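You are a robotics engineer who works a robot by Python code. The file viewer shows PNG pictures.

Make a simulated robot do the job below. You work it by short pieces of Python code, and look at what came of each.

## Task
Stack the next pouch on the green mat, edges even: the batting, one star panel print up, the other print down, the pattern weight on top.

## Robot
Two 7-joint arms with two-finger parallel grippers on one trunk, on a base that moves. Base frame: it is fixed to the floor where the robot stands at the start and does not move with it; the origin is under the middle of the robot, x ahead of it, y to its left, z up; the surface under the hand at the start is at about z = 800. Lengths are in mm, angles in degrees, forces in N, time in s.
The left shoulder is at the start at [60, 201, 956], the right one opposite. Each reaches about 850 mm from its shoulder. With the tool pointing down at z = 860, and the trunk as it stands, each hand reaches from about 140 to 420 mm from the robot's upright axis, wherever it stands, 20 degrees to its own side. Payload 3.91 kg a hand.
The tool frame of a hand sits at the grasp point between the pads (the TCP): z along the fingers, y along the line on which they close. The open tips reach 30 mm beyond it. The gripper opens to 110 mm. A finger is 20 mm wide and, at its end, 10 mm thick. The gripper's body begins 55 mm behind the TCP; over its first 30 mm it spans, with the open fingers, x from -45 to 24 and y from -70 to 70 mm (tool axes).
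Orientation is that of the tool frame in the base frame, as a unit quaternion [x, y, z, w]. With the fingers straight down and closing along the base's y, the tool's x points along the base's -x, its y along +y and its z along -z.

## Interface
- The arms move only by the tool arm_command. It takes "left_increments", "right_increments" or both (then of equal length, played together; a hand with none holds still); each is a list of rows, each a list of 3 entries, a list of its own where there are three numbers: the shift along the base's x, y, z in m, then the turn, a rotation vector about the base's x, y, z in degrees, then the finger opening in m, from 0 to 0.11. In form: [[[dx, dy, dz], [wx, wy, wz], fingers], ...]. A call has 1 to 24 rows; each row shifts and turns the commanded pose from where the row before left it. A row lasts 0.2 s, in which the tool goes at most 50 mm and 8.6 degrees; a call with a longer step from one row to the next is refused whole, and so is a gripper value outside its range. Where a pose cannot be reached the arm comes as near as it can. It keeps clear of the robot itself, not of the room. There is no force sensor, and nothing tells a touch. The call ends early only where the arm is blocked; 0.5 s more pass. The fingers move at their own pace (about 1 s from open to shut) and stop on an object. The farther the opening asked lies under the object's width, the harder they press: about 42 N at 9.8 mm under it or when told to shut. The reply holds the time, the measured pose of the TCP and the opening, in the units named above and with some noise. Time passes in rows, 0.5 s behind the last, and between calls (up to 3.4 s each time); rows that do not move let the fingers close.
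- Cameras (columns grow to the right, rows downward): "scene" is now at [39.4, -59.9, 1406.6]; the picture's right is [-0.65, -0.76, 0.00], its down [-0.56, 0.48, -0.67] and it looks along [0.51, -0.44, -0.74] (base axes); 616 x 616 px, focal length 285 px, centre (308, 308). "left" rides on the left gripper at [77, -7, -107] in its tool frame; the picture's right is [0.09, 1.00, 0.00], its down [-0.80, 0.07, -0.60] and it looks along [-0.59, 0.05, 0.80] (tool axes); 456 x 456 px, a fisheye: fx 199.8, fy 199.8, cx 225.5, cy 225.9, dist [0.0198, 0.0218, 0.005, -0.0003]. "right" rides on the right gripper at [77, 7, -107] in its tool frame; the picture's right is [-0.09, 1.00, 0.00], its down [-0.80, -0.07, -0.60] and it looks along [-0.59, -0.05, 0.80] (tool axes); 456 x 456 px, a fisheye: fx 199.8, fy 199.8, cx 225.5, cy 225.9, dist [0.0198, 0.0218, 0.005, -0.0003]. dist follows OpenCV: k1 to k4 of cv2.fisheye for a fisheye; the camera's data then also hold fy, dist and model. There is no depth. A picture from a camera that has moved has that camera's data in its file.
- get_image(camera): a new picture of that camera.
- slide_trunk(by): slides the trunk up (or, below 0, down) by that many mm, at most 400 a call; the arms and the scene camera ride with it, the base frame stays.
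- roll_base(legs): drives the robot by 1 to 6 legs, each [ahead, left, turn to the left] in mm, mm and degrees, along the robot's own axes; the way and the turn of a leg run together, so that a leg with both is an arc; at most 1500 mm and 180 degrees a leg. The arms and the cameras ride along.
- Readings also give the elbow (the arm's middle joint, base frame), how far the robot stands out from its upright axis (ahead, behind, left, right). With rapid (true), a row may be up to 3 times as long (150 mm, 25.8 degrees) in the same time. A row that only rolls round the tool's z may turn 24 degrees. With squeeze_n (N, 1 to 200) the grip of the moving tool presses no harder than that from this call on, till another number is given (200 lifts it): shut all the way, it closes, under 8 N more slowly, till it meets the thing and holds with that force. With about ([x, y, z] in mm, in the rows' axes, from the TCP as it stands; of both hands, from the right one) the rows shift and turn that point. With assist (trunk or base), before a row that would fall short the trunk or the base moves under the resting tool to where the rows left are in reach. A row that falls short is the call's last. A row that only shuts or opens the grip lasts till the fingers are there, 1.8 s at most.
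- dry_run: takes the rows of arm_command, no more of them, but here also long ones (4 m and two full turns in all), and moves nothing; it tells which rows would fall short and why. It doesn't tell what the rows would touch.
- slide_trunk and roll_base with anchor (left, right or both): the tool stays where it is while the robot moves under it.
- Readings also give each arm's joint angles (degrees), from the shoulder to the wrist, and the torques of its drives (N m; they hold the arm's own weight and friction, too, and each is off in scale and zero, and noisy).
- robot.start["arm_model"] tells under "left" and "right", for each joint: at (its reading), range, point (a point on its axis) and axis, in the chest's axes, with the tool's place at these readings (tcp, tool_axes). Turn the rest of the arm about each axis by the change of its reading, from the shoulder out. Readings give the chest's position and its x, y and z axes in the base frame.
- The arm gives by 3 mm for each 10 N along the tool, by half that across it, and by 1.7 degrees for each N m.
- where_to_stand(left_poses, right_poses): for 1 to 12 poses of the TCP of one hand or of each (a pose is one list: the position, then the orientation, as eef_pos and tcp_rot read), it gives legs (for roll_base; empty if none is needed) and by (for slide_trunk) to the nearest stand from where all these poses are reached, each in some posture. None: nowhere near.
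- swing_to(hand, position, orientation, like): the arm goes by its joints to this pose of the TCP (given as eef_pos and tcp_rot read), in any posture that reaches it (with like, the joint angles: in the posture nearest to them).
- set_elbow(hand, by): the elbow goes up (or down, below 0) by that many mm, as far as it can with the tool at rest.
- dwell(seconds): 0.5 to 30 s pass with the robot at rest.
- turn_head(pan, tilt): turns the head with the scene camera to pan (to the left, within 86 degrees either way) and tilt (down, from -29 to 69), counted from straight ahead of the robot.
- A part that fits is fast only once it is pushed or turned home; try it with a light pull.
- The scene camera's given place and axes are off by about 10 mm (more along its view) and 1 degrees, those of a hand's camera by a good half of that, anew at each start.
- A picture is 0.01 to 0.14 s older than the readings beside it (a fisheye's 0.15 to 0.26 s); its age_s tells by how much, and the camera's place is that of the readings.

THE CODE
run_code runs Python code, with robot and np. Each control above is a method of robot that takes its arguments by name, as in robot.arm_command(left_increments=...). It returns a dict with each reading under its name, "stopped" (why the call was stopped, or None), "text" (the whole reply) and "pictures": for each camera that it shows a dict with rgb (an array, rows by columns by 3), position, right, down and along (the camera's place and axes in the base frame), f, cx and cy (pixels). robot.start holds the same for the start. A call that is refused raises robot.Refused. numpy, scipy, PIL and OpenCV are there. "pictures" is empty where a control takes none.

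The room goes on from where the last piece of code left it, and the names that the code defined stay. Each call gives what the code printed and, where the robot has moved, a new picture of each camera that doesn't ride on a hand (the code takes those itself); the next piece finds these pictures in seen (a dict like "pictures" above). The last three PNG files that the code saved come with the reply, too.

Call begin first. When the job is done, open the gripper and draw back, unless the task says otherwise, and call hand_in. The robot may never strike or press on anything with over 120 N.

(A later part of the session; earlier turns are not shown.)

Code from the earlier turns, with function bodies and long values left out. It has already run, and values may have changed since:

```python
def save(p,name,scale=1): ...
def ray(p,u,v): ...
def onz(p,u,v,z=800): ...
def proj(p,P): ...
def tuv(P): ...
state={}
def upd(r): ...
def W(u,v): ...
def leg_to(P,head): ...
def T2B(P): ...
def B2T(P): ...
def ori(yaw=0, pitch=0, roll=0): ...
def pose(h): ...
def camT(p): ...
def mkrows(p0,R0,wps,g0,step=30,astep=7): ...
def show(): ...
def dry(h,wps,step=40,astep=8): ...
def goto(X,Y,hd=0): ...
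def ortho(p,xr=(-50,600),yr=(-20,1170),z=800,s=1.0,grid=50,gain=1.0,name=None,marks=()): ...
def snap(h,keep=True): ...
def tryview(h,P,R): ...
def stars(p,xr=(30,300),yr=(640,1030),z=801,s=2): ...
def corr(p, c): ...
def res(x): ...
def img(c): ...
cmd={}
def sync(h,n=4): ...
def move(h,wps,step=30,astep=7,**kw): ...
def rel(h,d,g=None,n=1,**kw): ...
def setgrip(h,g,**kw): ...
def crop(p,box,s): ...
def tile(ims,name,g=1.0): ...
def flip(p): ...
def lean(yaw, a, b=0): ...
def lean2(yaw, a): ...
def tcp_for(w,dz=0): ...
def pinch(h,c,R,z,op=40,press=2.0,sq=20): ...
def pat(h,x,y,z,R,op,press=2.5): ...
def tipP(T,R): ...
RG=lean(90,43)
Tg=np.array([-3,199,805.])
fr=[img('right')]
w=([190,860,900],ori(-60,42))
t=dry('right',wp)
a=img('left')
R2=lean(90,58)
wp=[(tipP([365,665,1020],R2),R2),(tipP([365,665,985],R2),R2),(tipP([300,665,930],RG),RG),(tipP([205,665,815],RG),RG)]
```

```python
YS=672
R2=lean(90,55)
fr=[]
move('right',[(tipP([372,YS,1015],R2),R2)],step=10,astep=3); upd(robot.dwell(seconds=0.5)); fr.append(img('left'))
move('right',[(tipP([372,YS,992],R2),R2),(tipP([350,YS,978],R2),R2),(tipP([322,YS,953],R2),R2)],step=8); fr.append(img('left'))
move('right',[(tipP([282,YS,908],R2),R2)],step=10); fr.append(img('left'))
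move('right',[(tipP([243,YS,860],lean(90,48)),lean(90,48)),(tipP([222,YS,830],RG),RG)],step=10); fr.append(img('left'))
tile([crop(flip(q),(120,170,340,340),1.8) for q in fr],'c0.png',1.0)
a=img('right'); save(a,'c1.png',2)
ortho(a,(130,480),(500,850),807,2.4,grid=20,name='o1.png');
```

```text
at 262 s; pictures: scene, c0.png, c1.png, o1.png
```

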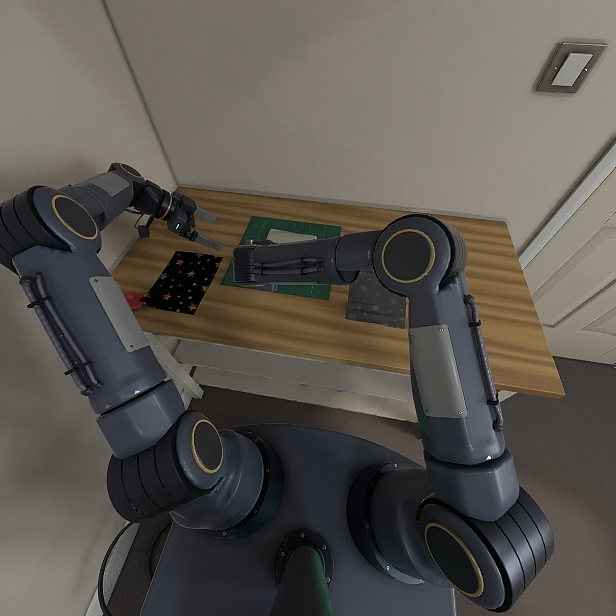

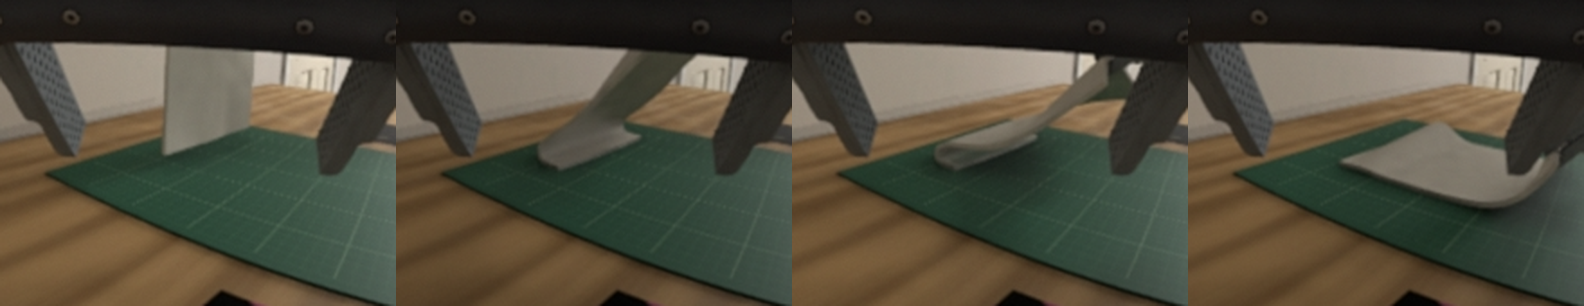

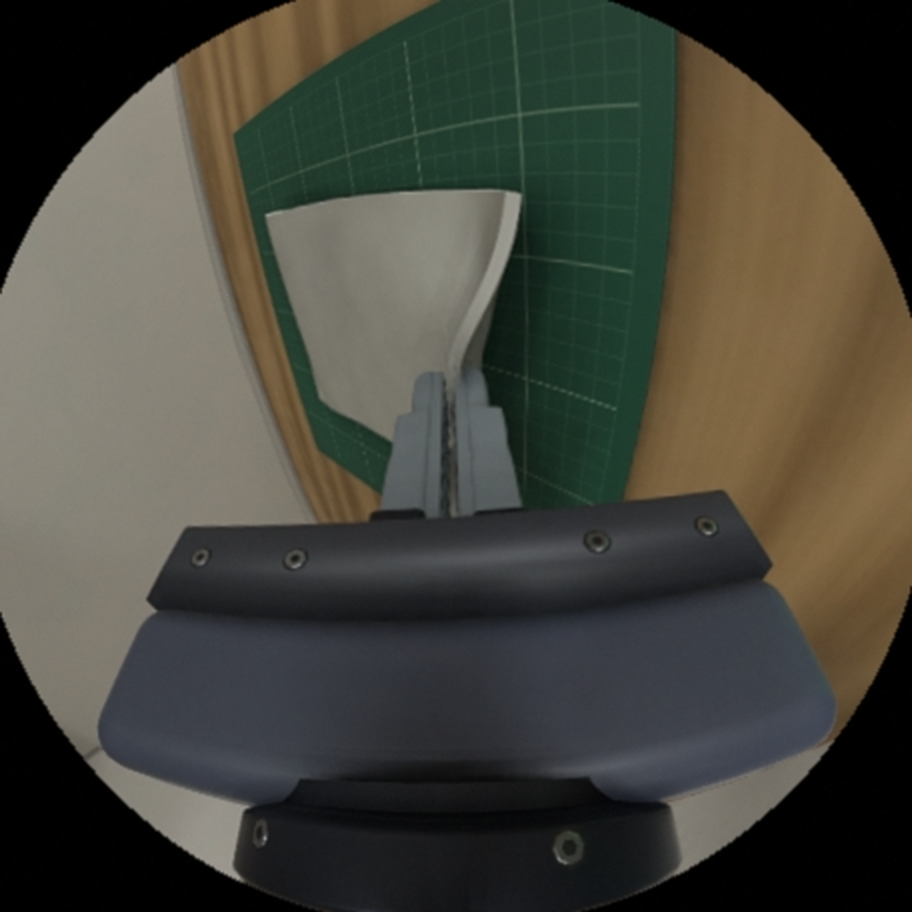

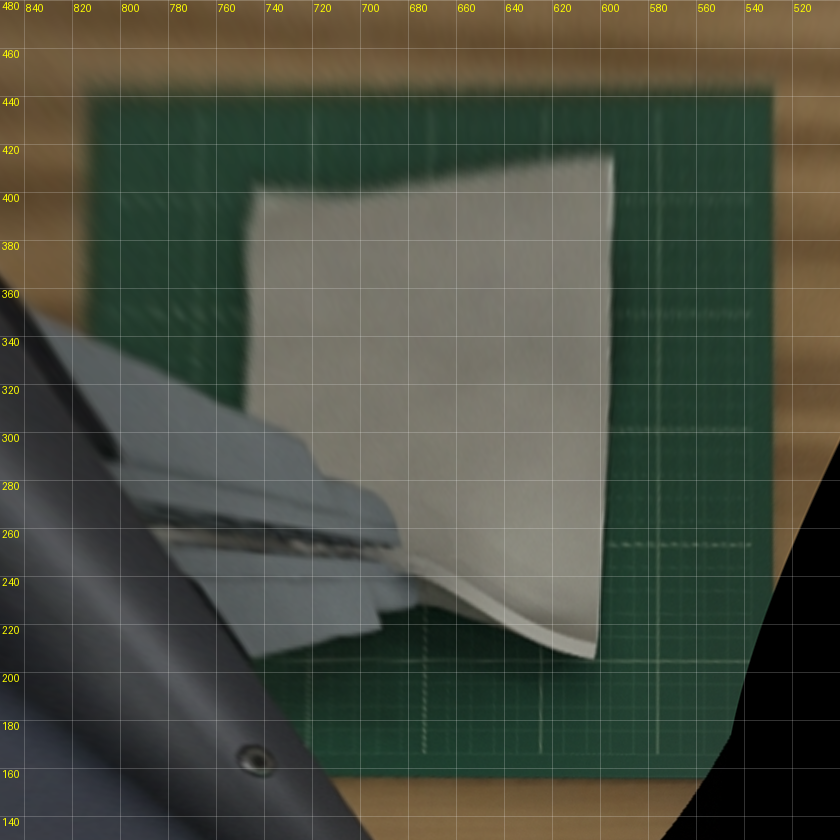

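```python
nrm=np.array([np.cos(np.radians(43)),0,np.sin(np.radians(43))])
T=np.array([212,YS,814.])
move('right',[(tipP(T,RG),RG)],step=6)
fr=[img('right')]
move('right',[(tipP(T+nrm*6,RG),RG,15,3)]); fr.append(img('right'))
move('right',[(tipP(T+nrm*6+[-18,0,0],RG),RG,15)],step=5); fr.append(img('right'))
move('right',[(tipP(T+nrm*6+[-45,0,2],RG),RG,15)],step=6); fr.append(img('right'))
tile([crop(q,(120,50,320,280),2) for q in fr],'c0.png',1.0)
move('right',[(tipP(T+[-60,0,80],RG),RG,15)])
upd(robot.dwell(seconds=0.5))
a=img('left'); tile([crop(flip(a),(120,200,340,340),5)],'c1.png',1.2)
```

```text
at 269 s; pictures: scene, c0.png, c1.png
```

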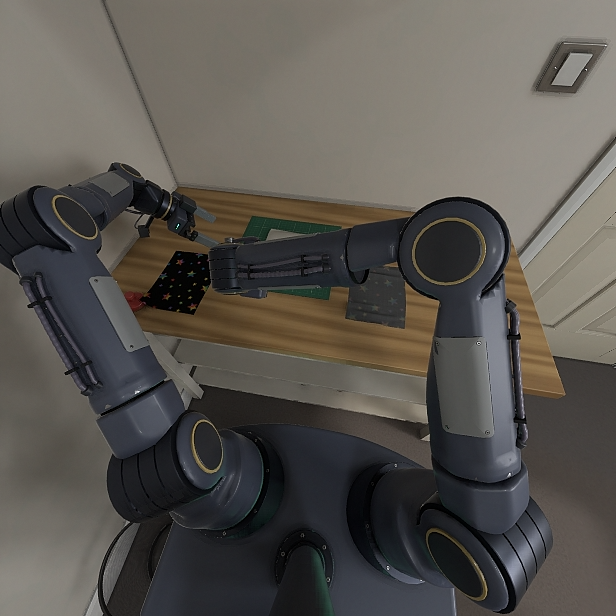

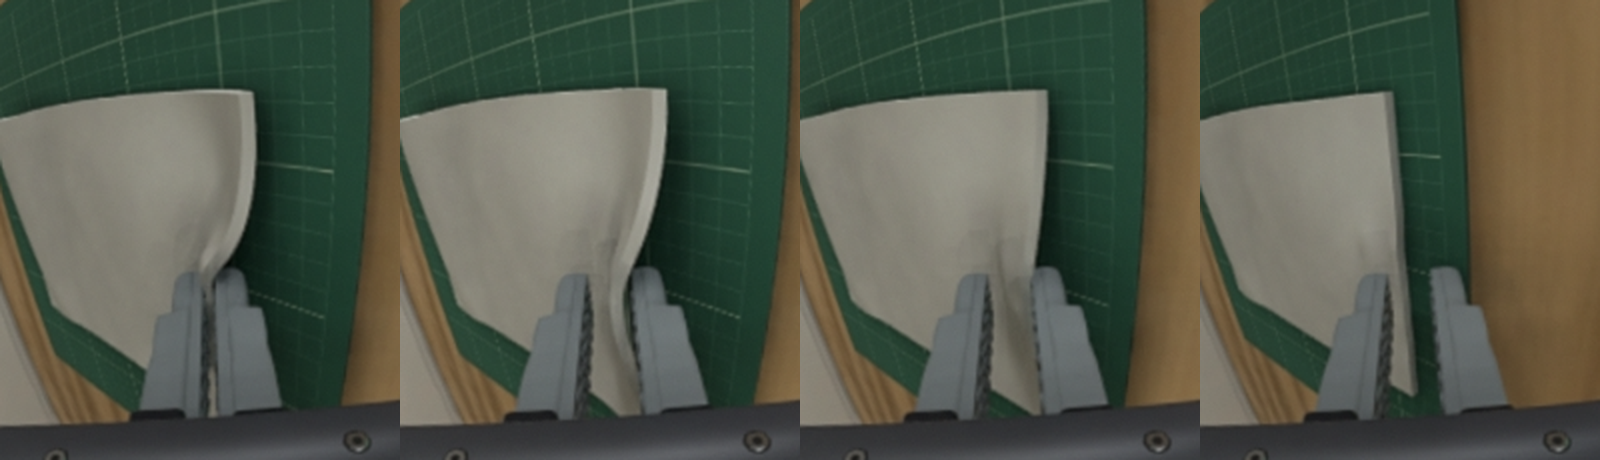

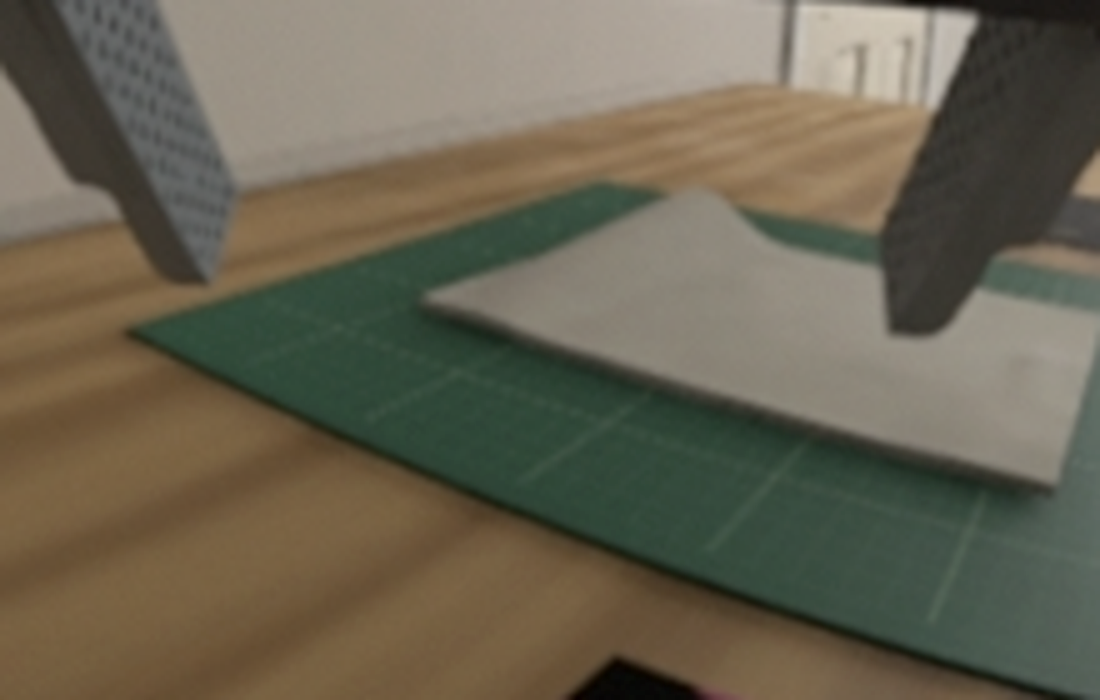

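```python
wp=[([200,560,950],lean(80,20),110),([310,500,890],ori(70,42))]
t=dry('right',wp); print(t)
if 'every row' in t: move('right',wp)
upd(robot.dwell(seconds=0.5))
a=img('right'); tile([crop(flip(a),(100,200,340,340),5)],'c1.png',1.2)
move('right',[([250,380,900],ori(70,42))])
wp=[([270,720,960],ori(-20,12))]
t=dry('left',wp); print(t)
if 'every row' in t: move('left',wp)
upd(robot.dwell(seconds=0.5))
b=img('left'); ortho(b,(130,480),(500,850),807,2.4,grid=20,name='o1.png');
```

```text
every row is in reach
every row is in reach
at 276 s; pictures: scene, c1.png, o1.png
```

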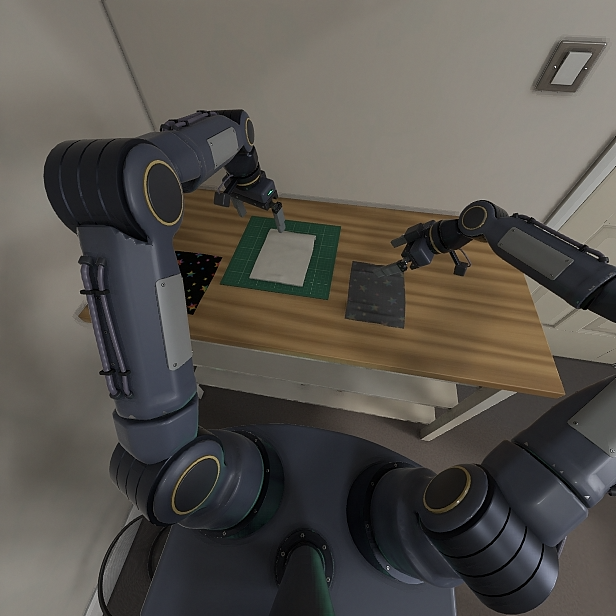

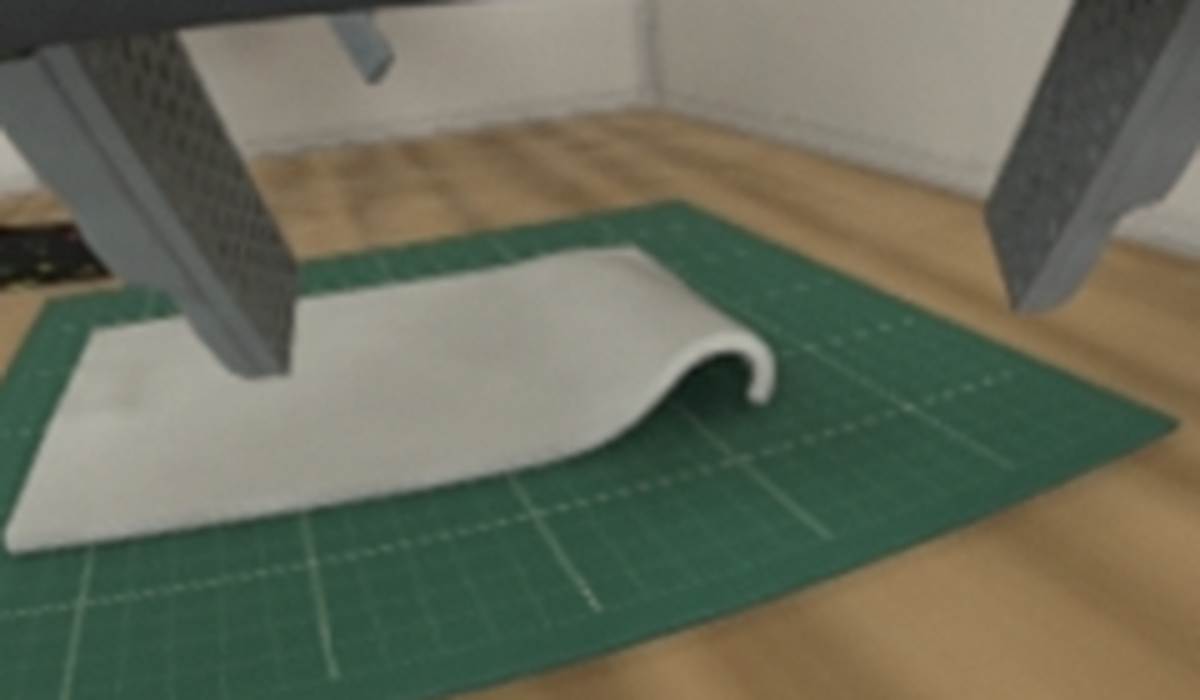

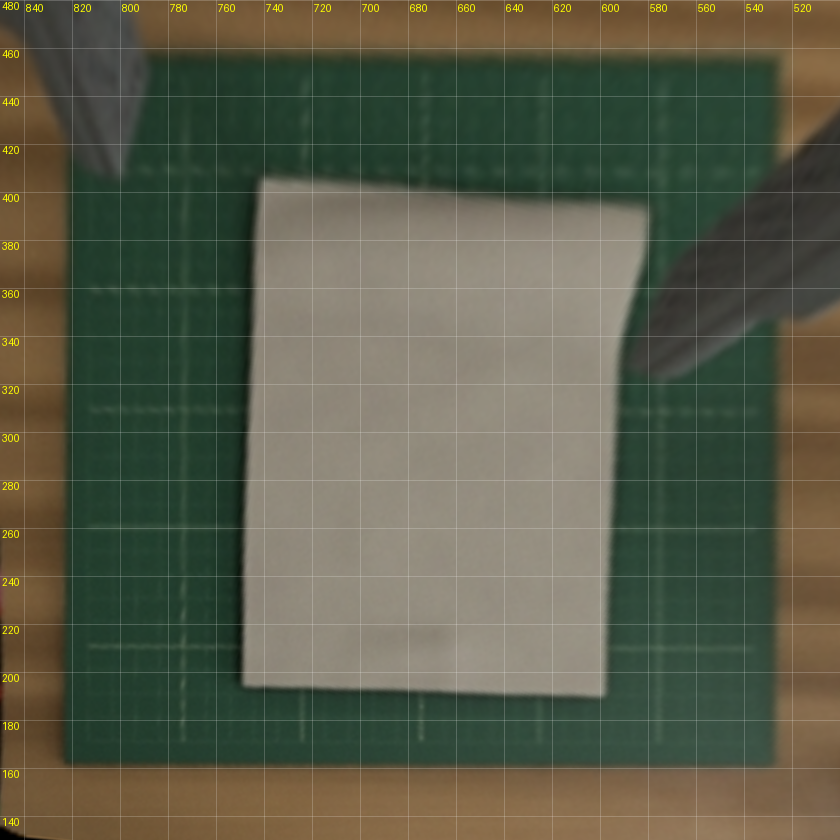

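```python
def touch(h,x,y,R,op,ztop,extra=1.5):
    move(h,[([x,y,ztop+30+20],R,op)])
    move(h,[([x,y,ztop+30+4],R,op,3)])
    move(h,[([x,y,ztop+30-extra],R,op,4)])
    print('touch',pose(h)[0].round(1),cmd[h][0],state[h+'_joint torques'][:4])
move('right',[([300,470,890],ori(70,42))])
touch('left',290,672,ori(0),80,807,2.5)
fr=[img('right')]
for dx in (-11,-11):
    rel('left',[dx,0,0],n=3); fr.append(img('right'))
print(pose('left')[0].round(1))
rel('left',[0,0,25],n=3); fr.append(img('right'))
tile([crop(flip(q),(130,210,330,330),2) for q in fr],'c0.png',1.2)
move('left',[([270,700,960],ori(0,12),110)])
upd(robot.dwell(seconds=0.5))
b=img('left'); ortho(b,(130,480),(500,850),807,2.4,grid=20,name='o1.png');
```

```text
touch [291.9 670.  837.1] [290.  672.  834.5] [-7.41, -14.21, -0.41, -4.03]
deviation [ 3.6 -0.9  2.2] 0.1
deviation [ 3.1 -0.8  2.5] 0.1
[271.1 671.2 837. ]
at 287 s; pictures: scene, c0.png, o1.png
```

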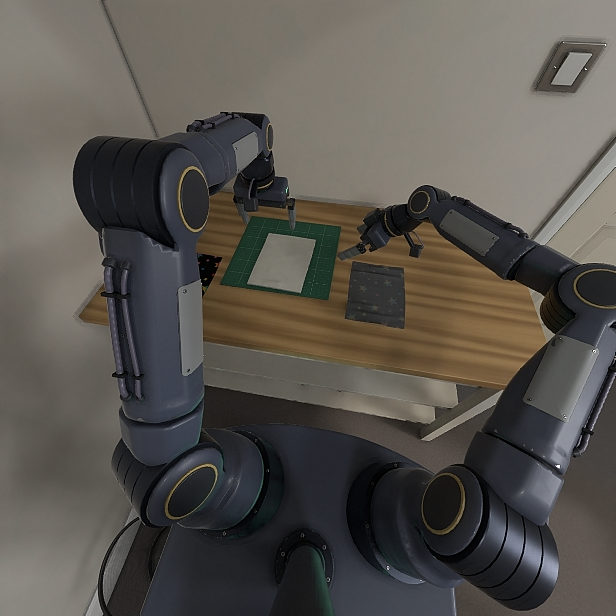

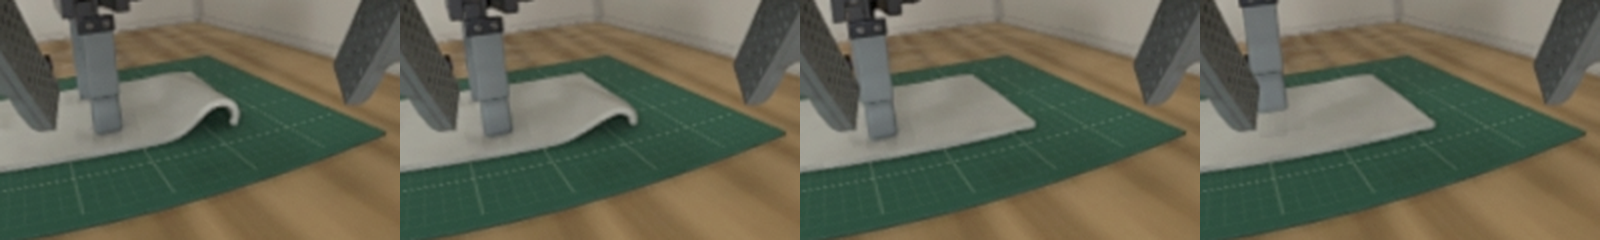

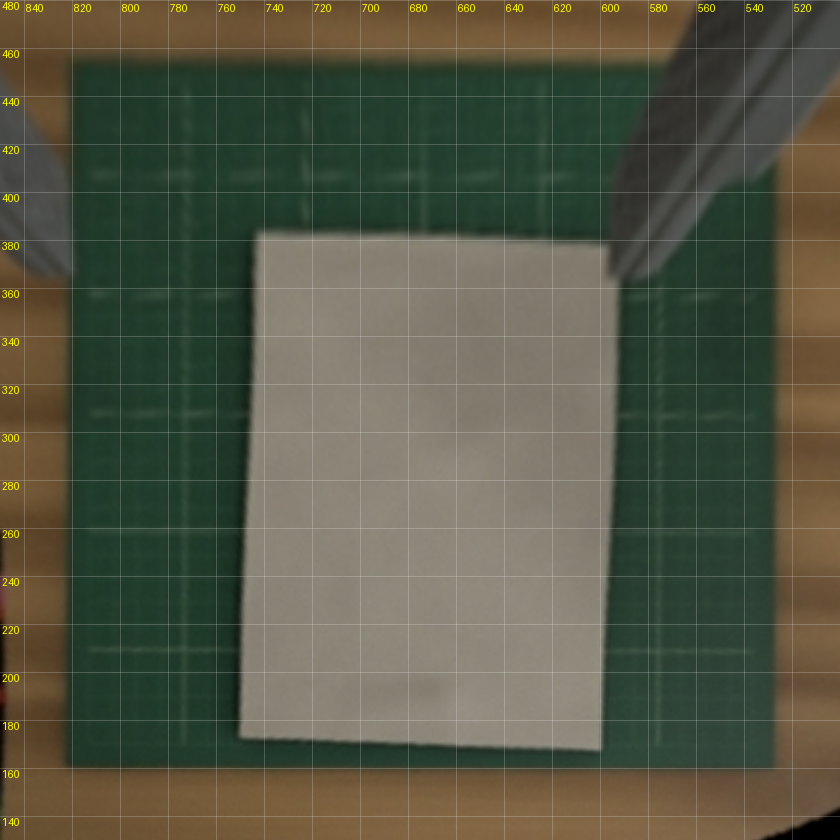

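```python
print(dry('left',[([318,671,840],ori(-2)),([338,674,835],ori(0))]))
touch('left',316,671,ori(-2),80,807,2.5)
move('left',[([336,674,834.5],ori(0),None,6)])
rel('left',[0,0,25],n=3)
move('left',[([300,680,950],ori(0,10),110)])
upd(robot.dwell(seconds=0.5))
b=img('left'); ortho(b,(130,480),(500,850),807,2.4,grid=20,name='o1.png');
a=img('right'); tile([crop(flip(a),(100,200,340,340),5)],'c1.png',1.2)
```

```text
every row is in reach
touch [315.8 669.4 836.2] [316.  671.  834.5] [-8.39, -14.64, -0.27, -4.31]
at 295 s; pictures: scene, o1.png, c1.png
```

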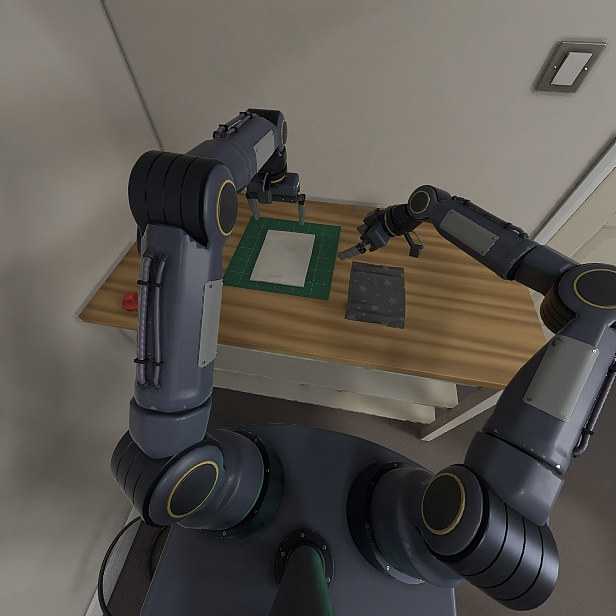

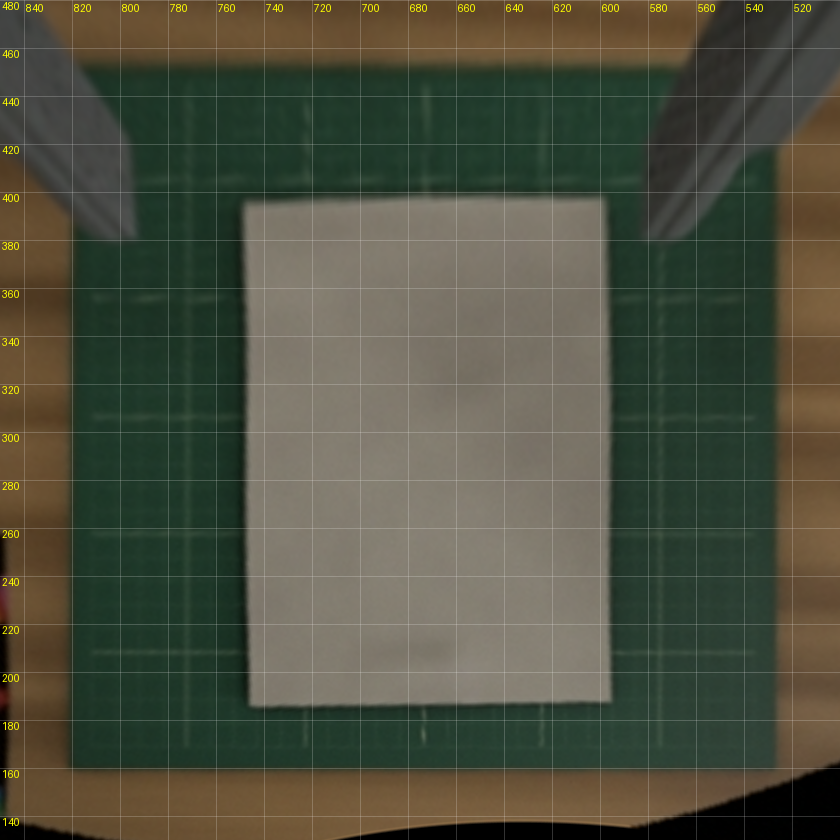

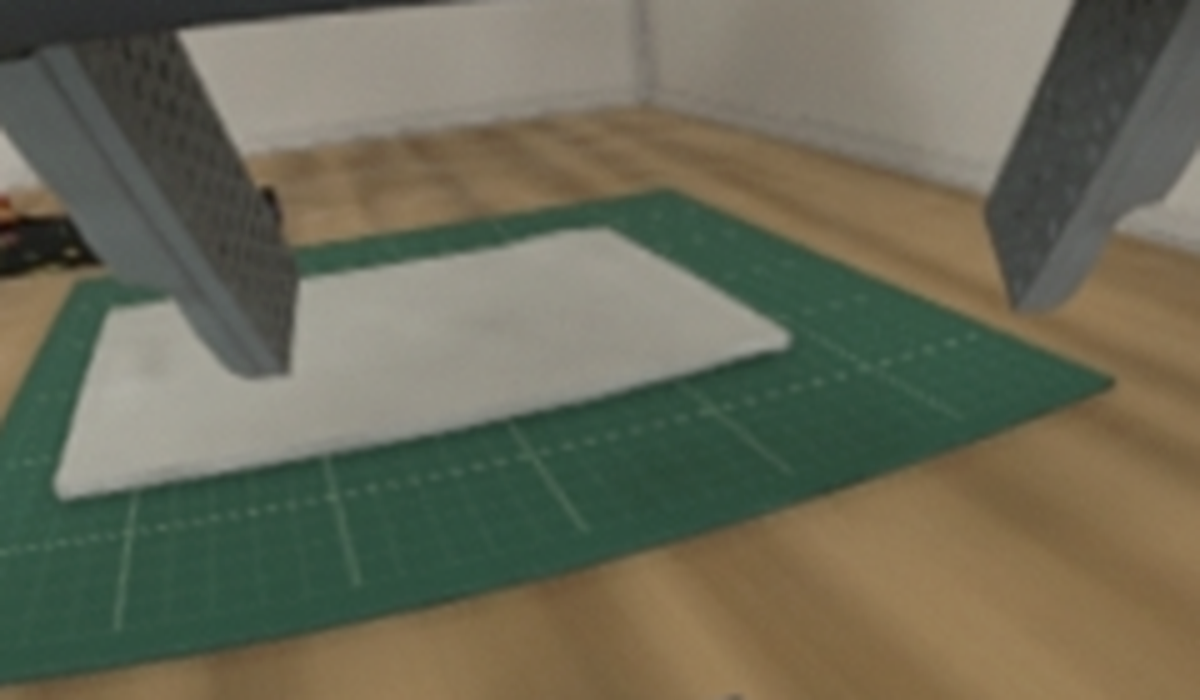

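```python
batC=np.array([[186,746.5],[188,595.5],[398,597.5],[396,748.5]])
move('right',[([250,380,900],ori(70,42))])
move('left',[([160,930,930],ori(0,0),110)])
upd(robot.dwell(seconds=0.5))
b=img('left'); ortho(b,(-30,300),(790,1100),801,2.8,grid=20,name='o1.png',gain=1.2); wv=[b]
show()
```

```text
left [162.  929.  930.1] z [ 0.001 -0.003 -1.   ] y [ 0.004  1.    -0.003] grip 109.4 elbow [-100.  790. 1236.] q [0.3, 31.3, -33.6, 72.2, -0.8, 71.0, -28.4]
right [250.9 381.7 901.7] z [ 0.228  0.632 -0.74 ] y [-0.941  0.339 -0.001] grip 109.8 elbow [ -50.   71. 1097.] q [34.8, 54.9, 61.0, 82.7, -36.3, 49.9, -47.6]
robot [-334.  487.] 0.1 trunk [-410.0, 180.0] t 299.6
at 300 s; pictures: scene, o1.png
```

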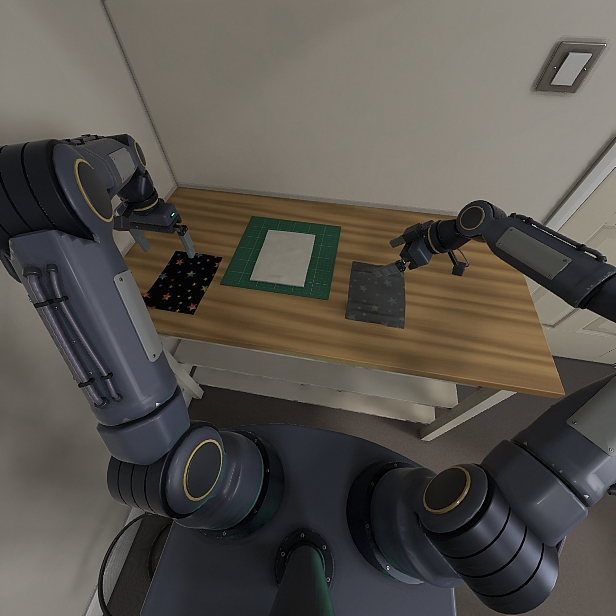

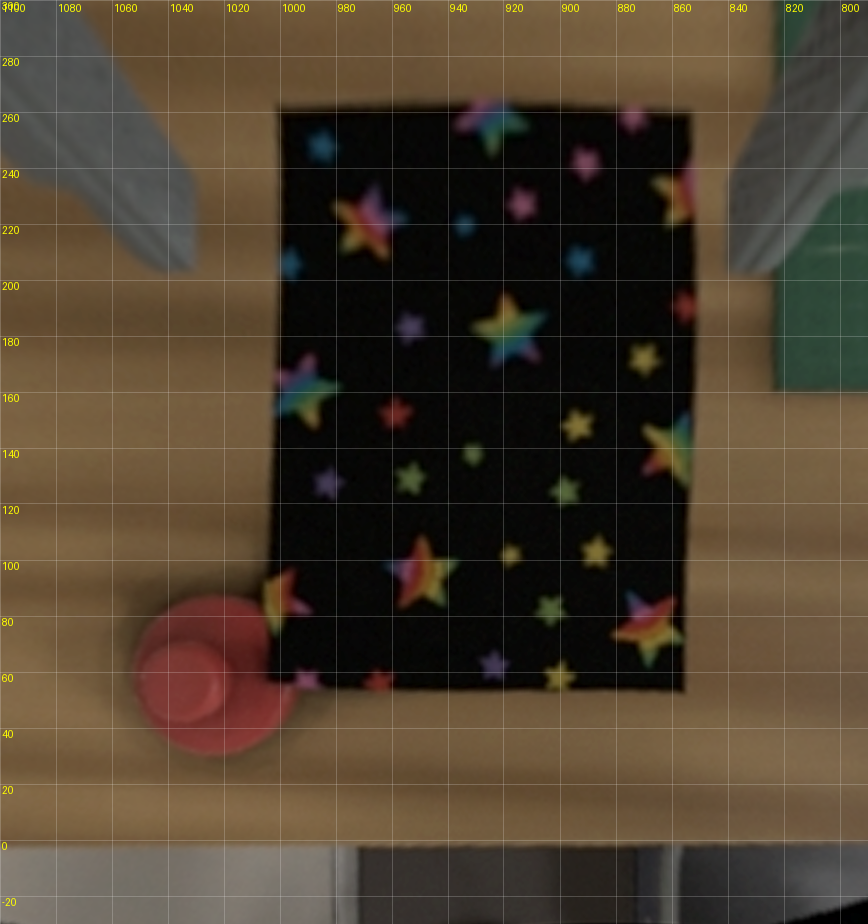

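```python
touch('left',105,920,ori(-1),60,801,2.5)
fr=[img('left')]
move('left',[([107,901,828.5],ori(0),None,5)]); fr.append(img('left'))
move('left',[([26,901,828.5],ori(0))],step=8); fr.append(img('left'))
rel('left',[0,0,25],n=3)
move('left',[([85,910,930],ori(0,0),110)])
upd(robot.dwell(seconds=0.5))
tile([crop(q,(90,40,400,280),1.7) for q in fr],'c0.png',1.2)
b=img('left'); ortho(b,(-50,250),(790,1100),801,2.8,grid=20,name='o1.png',gain=1.2); wv.append(b)
```

```text
deviation [ 1.9 -0.6  3.7] 0.3
touch [106.9 919.4 832.2] [105.  920.  828.5] [-5.24, -9.17, 0.17, -3.32]
at 310 s; pictures: scene, c0.png, o1.png
```

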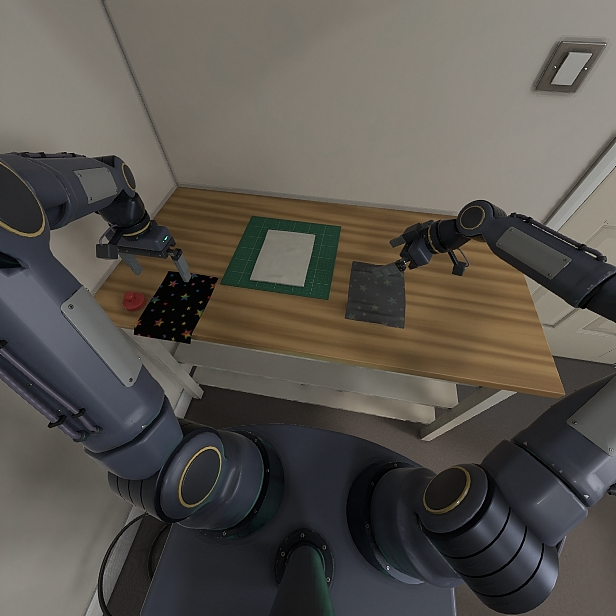

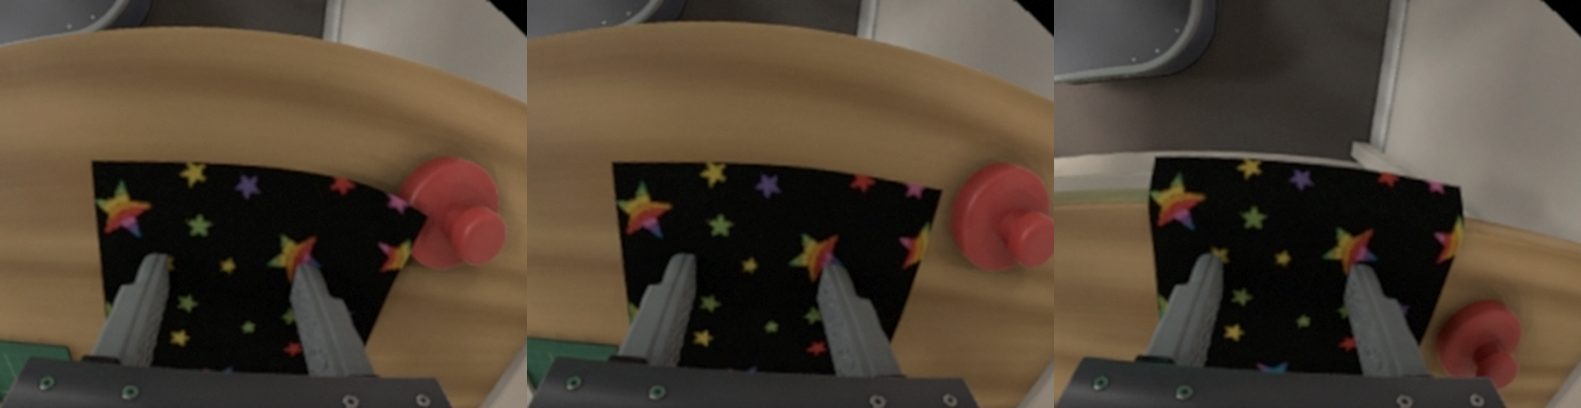

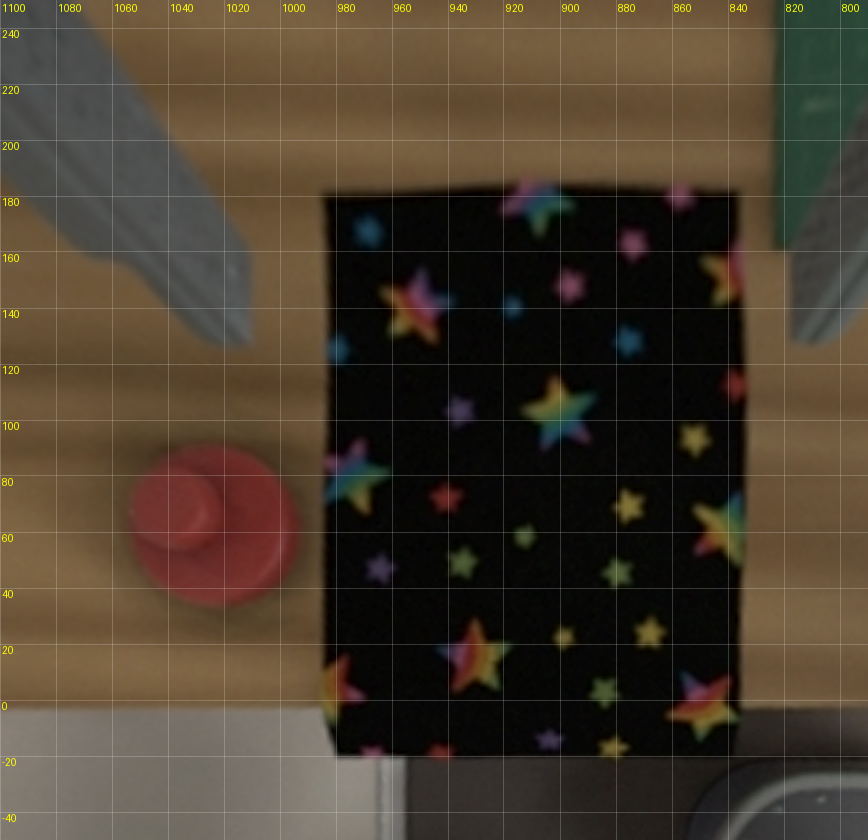

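```python
def nrm_of(a): return np.array([np.cos(np.radians(a)),0,np.sin(np.radians(a))])
def lowP(L,R,a,w): return tipP(np.array(L,float)+nrm_of(a)*w/2,R)
for a in (43,55,65):
    R=lean(-90,a)
    print(a,dry('left',[([40,910,930],R),(lowP([-50,910,800],R,a,70),R),(lowP([-45,910,772],R,a,70),R),(lowP([-7,910,772],R,a,70),R),(lowP([-5,910,803],R,a,0),R),(tipP([90,910,1030],R),R),(tipP([400,672,1020],R),R),(tipP([210,672,820],lean(-90,43)),lean(-90,43))]))
```

```text
43 every row is in reach
55 every row is in reach
65 every row is in reach
at 310 s; pictures: scene
```

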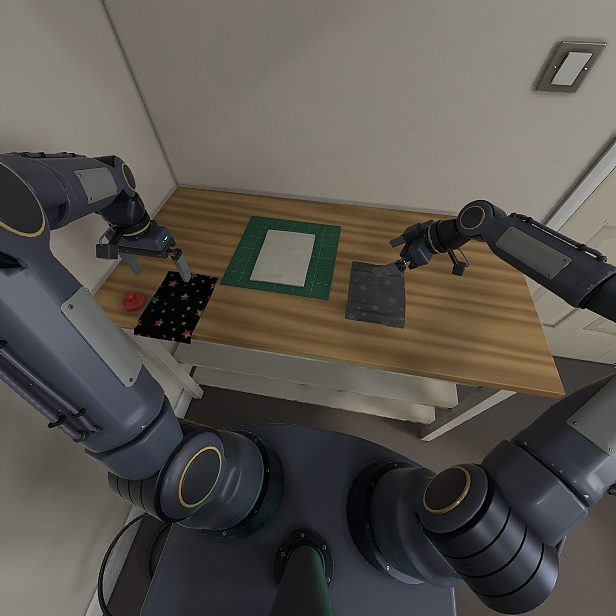

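```python
aG=62; RL=lean(-90,aG)
move('left',[([50,910,930],lean(-90,20),70)]); show()
move('left',[([10,910,900],lean(-90,45),70)]); print(B2T(state['left_elbow']).round())
move('left',[(lowP([-50,910,800],RL,aG,70),RL,70)]); print(B2T(state['left_elbow']).round())
move('left',[(lowP([-45,910,772],RL,aG,70),RL,70)],step=10)
upd(robot.dwell(seconds=0.5))
a=img('left'); save(a,'c0.png',2); show()
```

```text
left [ 51.6 910.2 930.4] z [ 0.343 -0.    -0.939] y [ 0.939 -0.005  0.343] grip 69.8 elbow [-266.  807. 1282.] q [2.6, 1.4, -28.5, 110.2, -7.4, 41.3, -120.4]
right [250.8 381.6 901.7] z [ 0.228  0.632 -0.74 ] y [-0.941  0.339 -0.001] grip 109.8 elbow [ -51.   72. 1098.] q [34.7, 54.9, 61.0, 82.6, -36.2, 50.0, -47.6]
robot [-334.  487.] 0.1 trunk [-410.0, 180.0] t 313.6
[-354.  845. 1260.]
[-518.  896. 1087.]
left [-53.6 909.4 818.2] z [ 0.884  0.002 -0.468] y [0.468 0.001 0.884] grip 69.8 elbow [-509.  915. 1064.] q [-37.3, -60.3, -97.6, 139.1, -13.3, -1.2, -173.4]
right [250.9 381.9 901.7] z [ 0.228  0.632 -0.74 ] y [-0.941  0.339 -0.001] grip 109.8 elbow [ -51.   72. 1098.] q [34.6, 55.0, 60.9, 82.4, -36.3, 50.0, -47.7]
robot [-334.  487.] 0.1 trunk [-410.0, 180.0] t 318.3
at 318 s; pictures: scene, c0.png
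```

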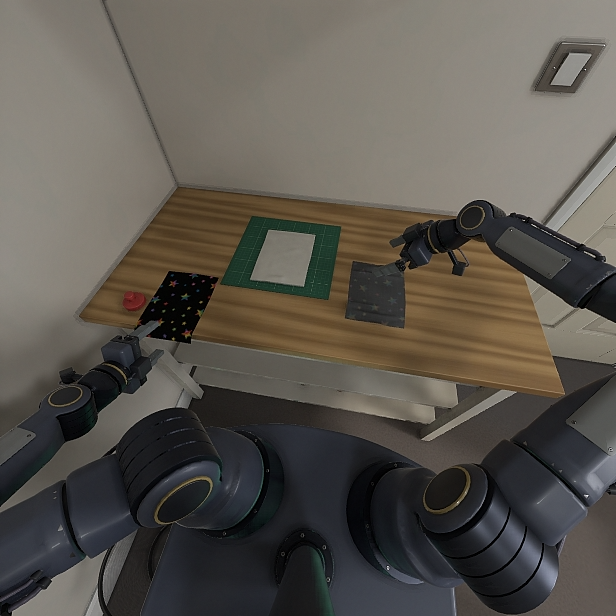

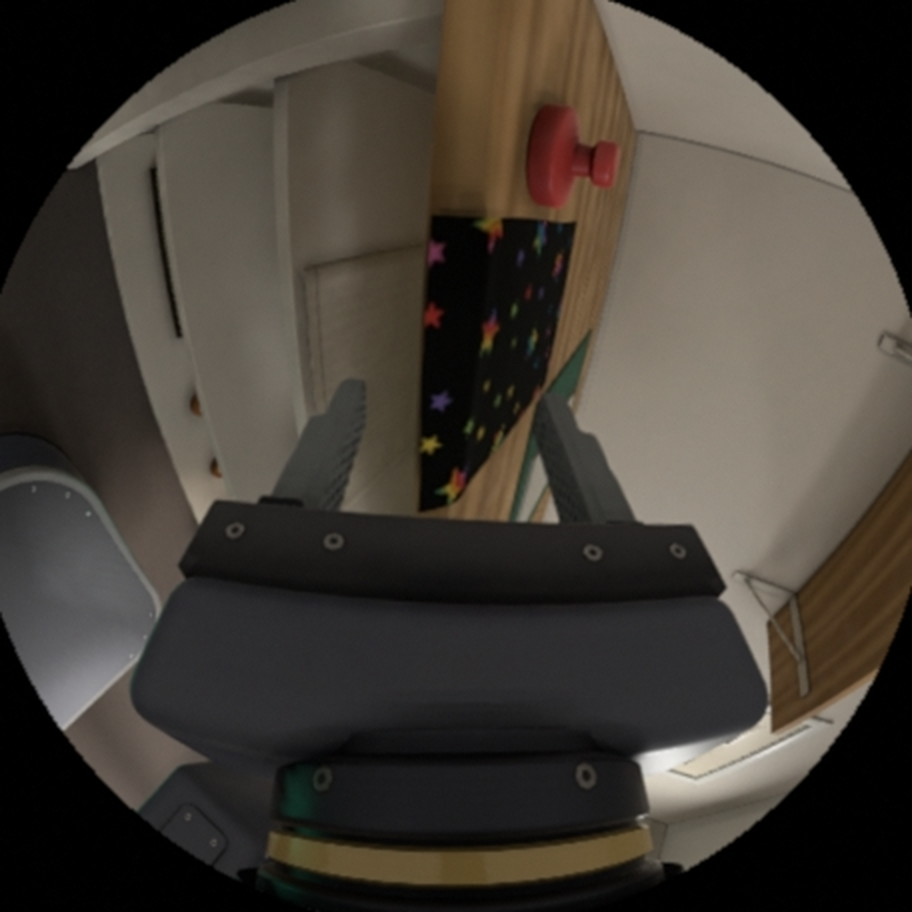

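```python
def tri(obs):
    A=np.zeros((3,3)); bb=np.zeros(3)
    for p,uv in obs:
        d=ray(p,*uv); M=np.eye(3)-np.outer(d,d); A+=M; bb+=M@p['position']
    P=np.linalg.solve(A,bb)
    return P,[np.linalg.norm(proj(p,P)-uv).round(1) for p,uv in obs]
def uvo(p,x,y,z=801): return proj(p,[x,y,z])
print('pink',tri([(b,uvo(b,-18.5,967)),(a,(217.5,125.5))]))
print('red',tri([(b,uvo(b,-19,942)),(a,(216,157))]))
print('yellow',tri([(b,uvo(b,-17,881)),(a,(215,222))]))
print('corner',tri([(b,uvo(b,-20,980)),(a,(216,107.5))]))
print('star on table',tri([(b,uvo(b,15,930)),(a,(245,165))]))
print('knob top',tri([(b,uvo(b,68,1039)),(wv[0],uvo(wv[0],56,1037)),(a,(307,82))]))
wv.append(a)
```

```text
pink (array([-19.69387156, 969.23428893, 790.35835616]), [np.float64(0.6), np.float64(0.9)])
red (array([-20.07355775, 943.47414883, 790.99903002]), [np.float64(0.2), np.float64(0.3)])
yellow (array([-18.08241599, 879.87284542, 793.09906577]), [np.float64(0.5), np.float64(0.6)])
corner (array([-21.37617234, 983.10850694, 788.99714253]), [np.float64(0.6), np.float64(1.0)])
star on table (array([ 14.96449224, 929.86439039, 803.23417676]), [np.float64(0.1), np.float64(0.1)])
knob top (array([  59.1567302 , 1018.1443766 ,  839.30720859]), [np.float64(0.9), np.float64(1.0), np.float64(0.3)])
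at 318 s; pictures: none, as the robot has not moved
```

```python
Yb=910
move('left',[(lowP([-8,Yb,772],RL,aG,70),RL,70)],step=8)
fr=[img('left')]
move('left',[(lowP([-7,Yb,785],RL,aG,56),RL,56,3),(lowP([-6,Yb,795],RL,aG,40),RL,40,3)]); fr.append(img('left'))
move('left',[(lowP([-6,Yb,801],RL,aG,24),RL,24,3),(lowP([-6,Yb,803],RL,aG,10),RL,10,3)]); fr.append(img('left'))
tile([crop(q,(150,80,310,280),3) for q in fr],'c0.png',1.4)
print(pose('left')[0].round(1),cmd['left'][0].round(1))
```

```text
[-28.7 909.1 821.4] [-30.1 910.  821.5]
at 324 s; pictures: scene, c0.png
```

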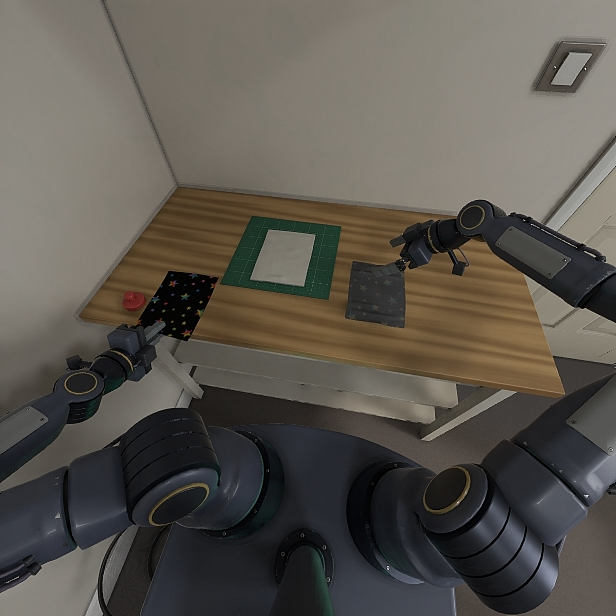

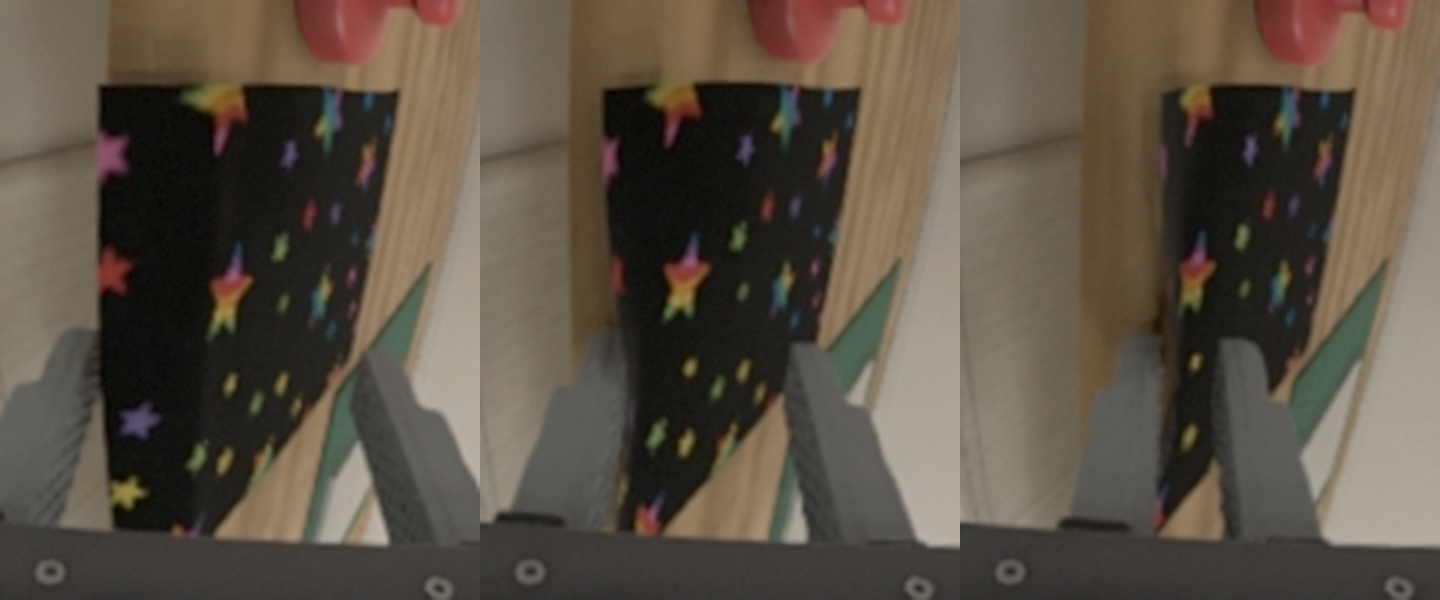

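```python
move('left',[(tipP([-5,Yb,805],RL),RL,0,2)],squeeze_n=15); upd(robot.dwell(seconds=0.8))
print(state['left_grip_width']); g0=img('left')
R45=lean(-90,43)
move('left',[(tipP([5,Yb,850],lean(-90,55)),lean(-90,55)),(tipP([40,Yb,930],R45),R45),(tipP([95,Yb,1020],R45),R45)],step=14,astep=3)
upd(robot.dwell(seconds=0.5)); print(state['left_grip_width']); g1=img('left')
w=([330,440,915],ori(78,52))
t=dry('right',[w]); print(t)
if 'every row' in t: move('right',[w])
wp=[(tipP([415,672,1025],R45),R45)]
t=dry('left',wp); print(t)
if 'every row' in t: move('left',wp,step=18)
upd(robot.dwell(seconds=1))
a=img('right'); save(flip(a),'c0.png',2); g2=img('left')
tile([crop(q,(60,20,380,290),1.7) for q in (g0,g1,g2)],'c1.png',1.3); show()
```

```text
1.9
1.9
every row is in reach
every row is in reach
deviation [3.9 0.4 1.4] 0.3
left [ 398.4  672.5 1048.2] z [ 0.68   0.002 -0.733] y [ 0.733 -0.004  0.68 ] grip 1.9 elbow [ -54.  677. 1222.] q [-24.2, 45.7, -31.1, 53.1, 0.3, 43.1, -88.4]
right [332.6 440.1 913.3] z [ 0.166  0.771 -0.615] y [-0.978  0.21  -0.001] grip 109.8 elbow [  22.  137. 1032.] q [21.7, 70.5, 65.5, 54.8, -34.0, 61.0, -61.4]
robot [-334.  487.] 0.1 trunk [-410.0, 180.0] t 338.6
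at 339 s; pictures: scene, c0.png, c1.png
```

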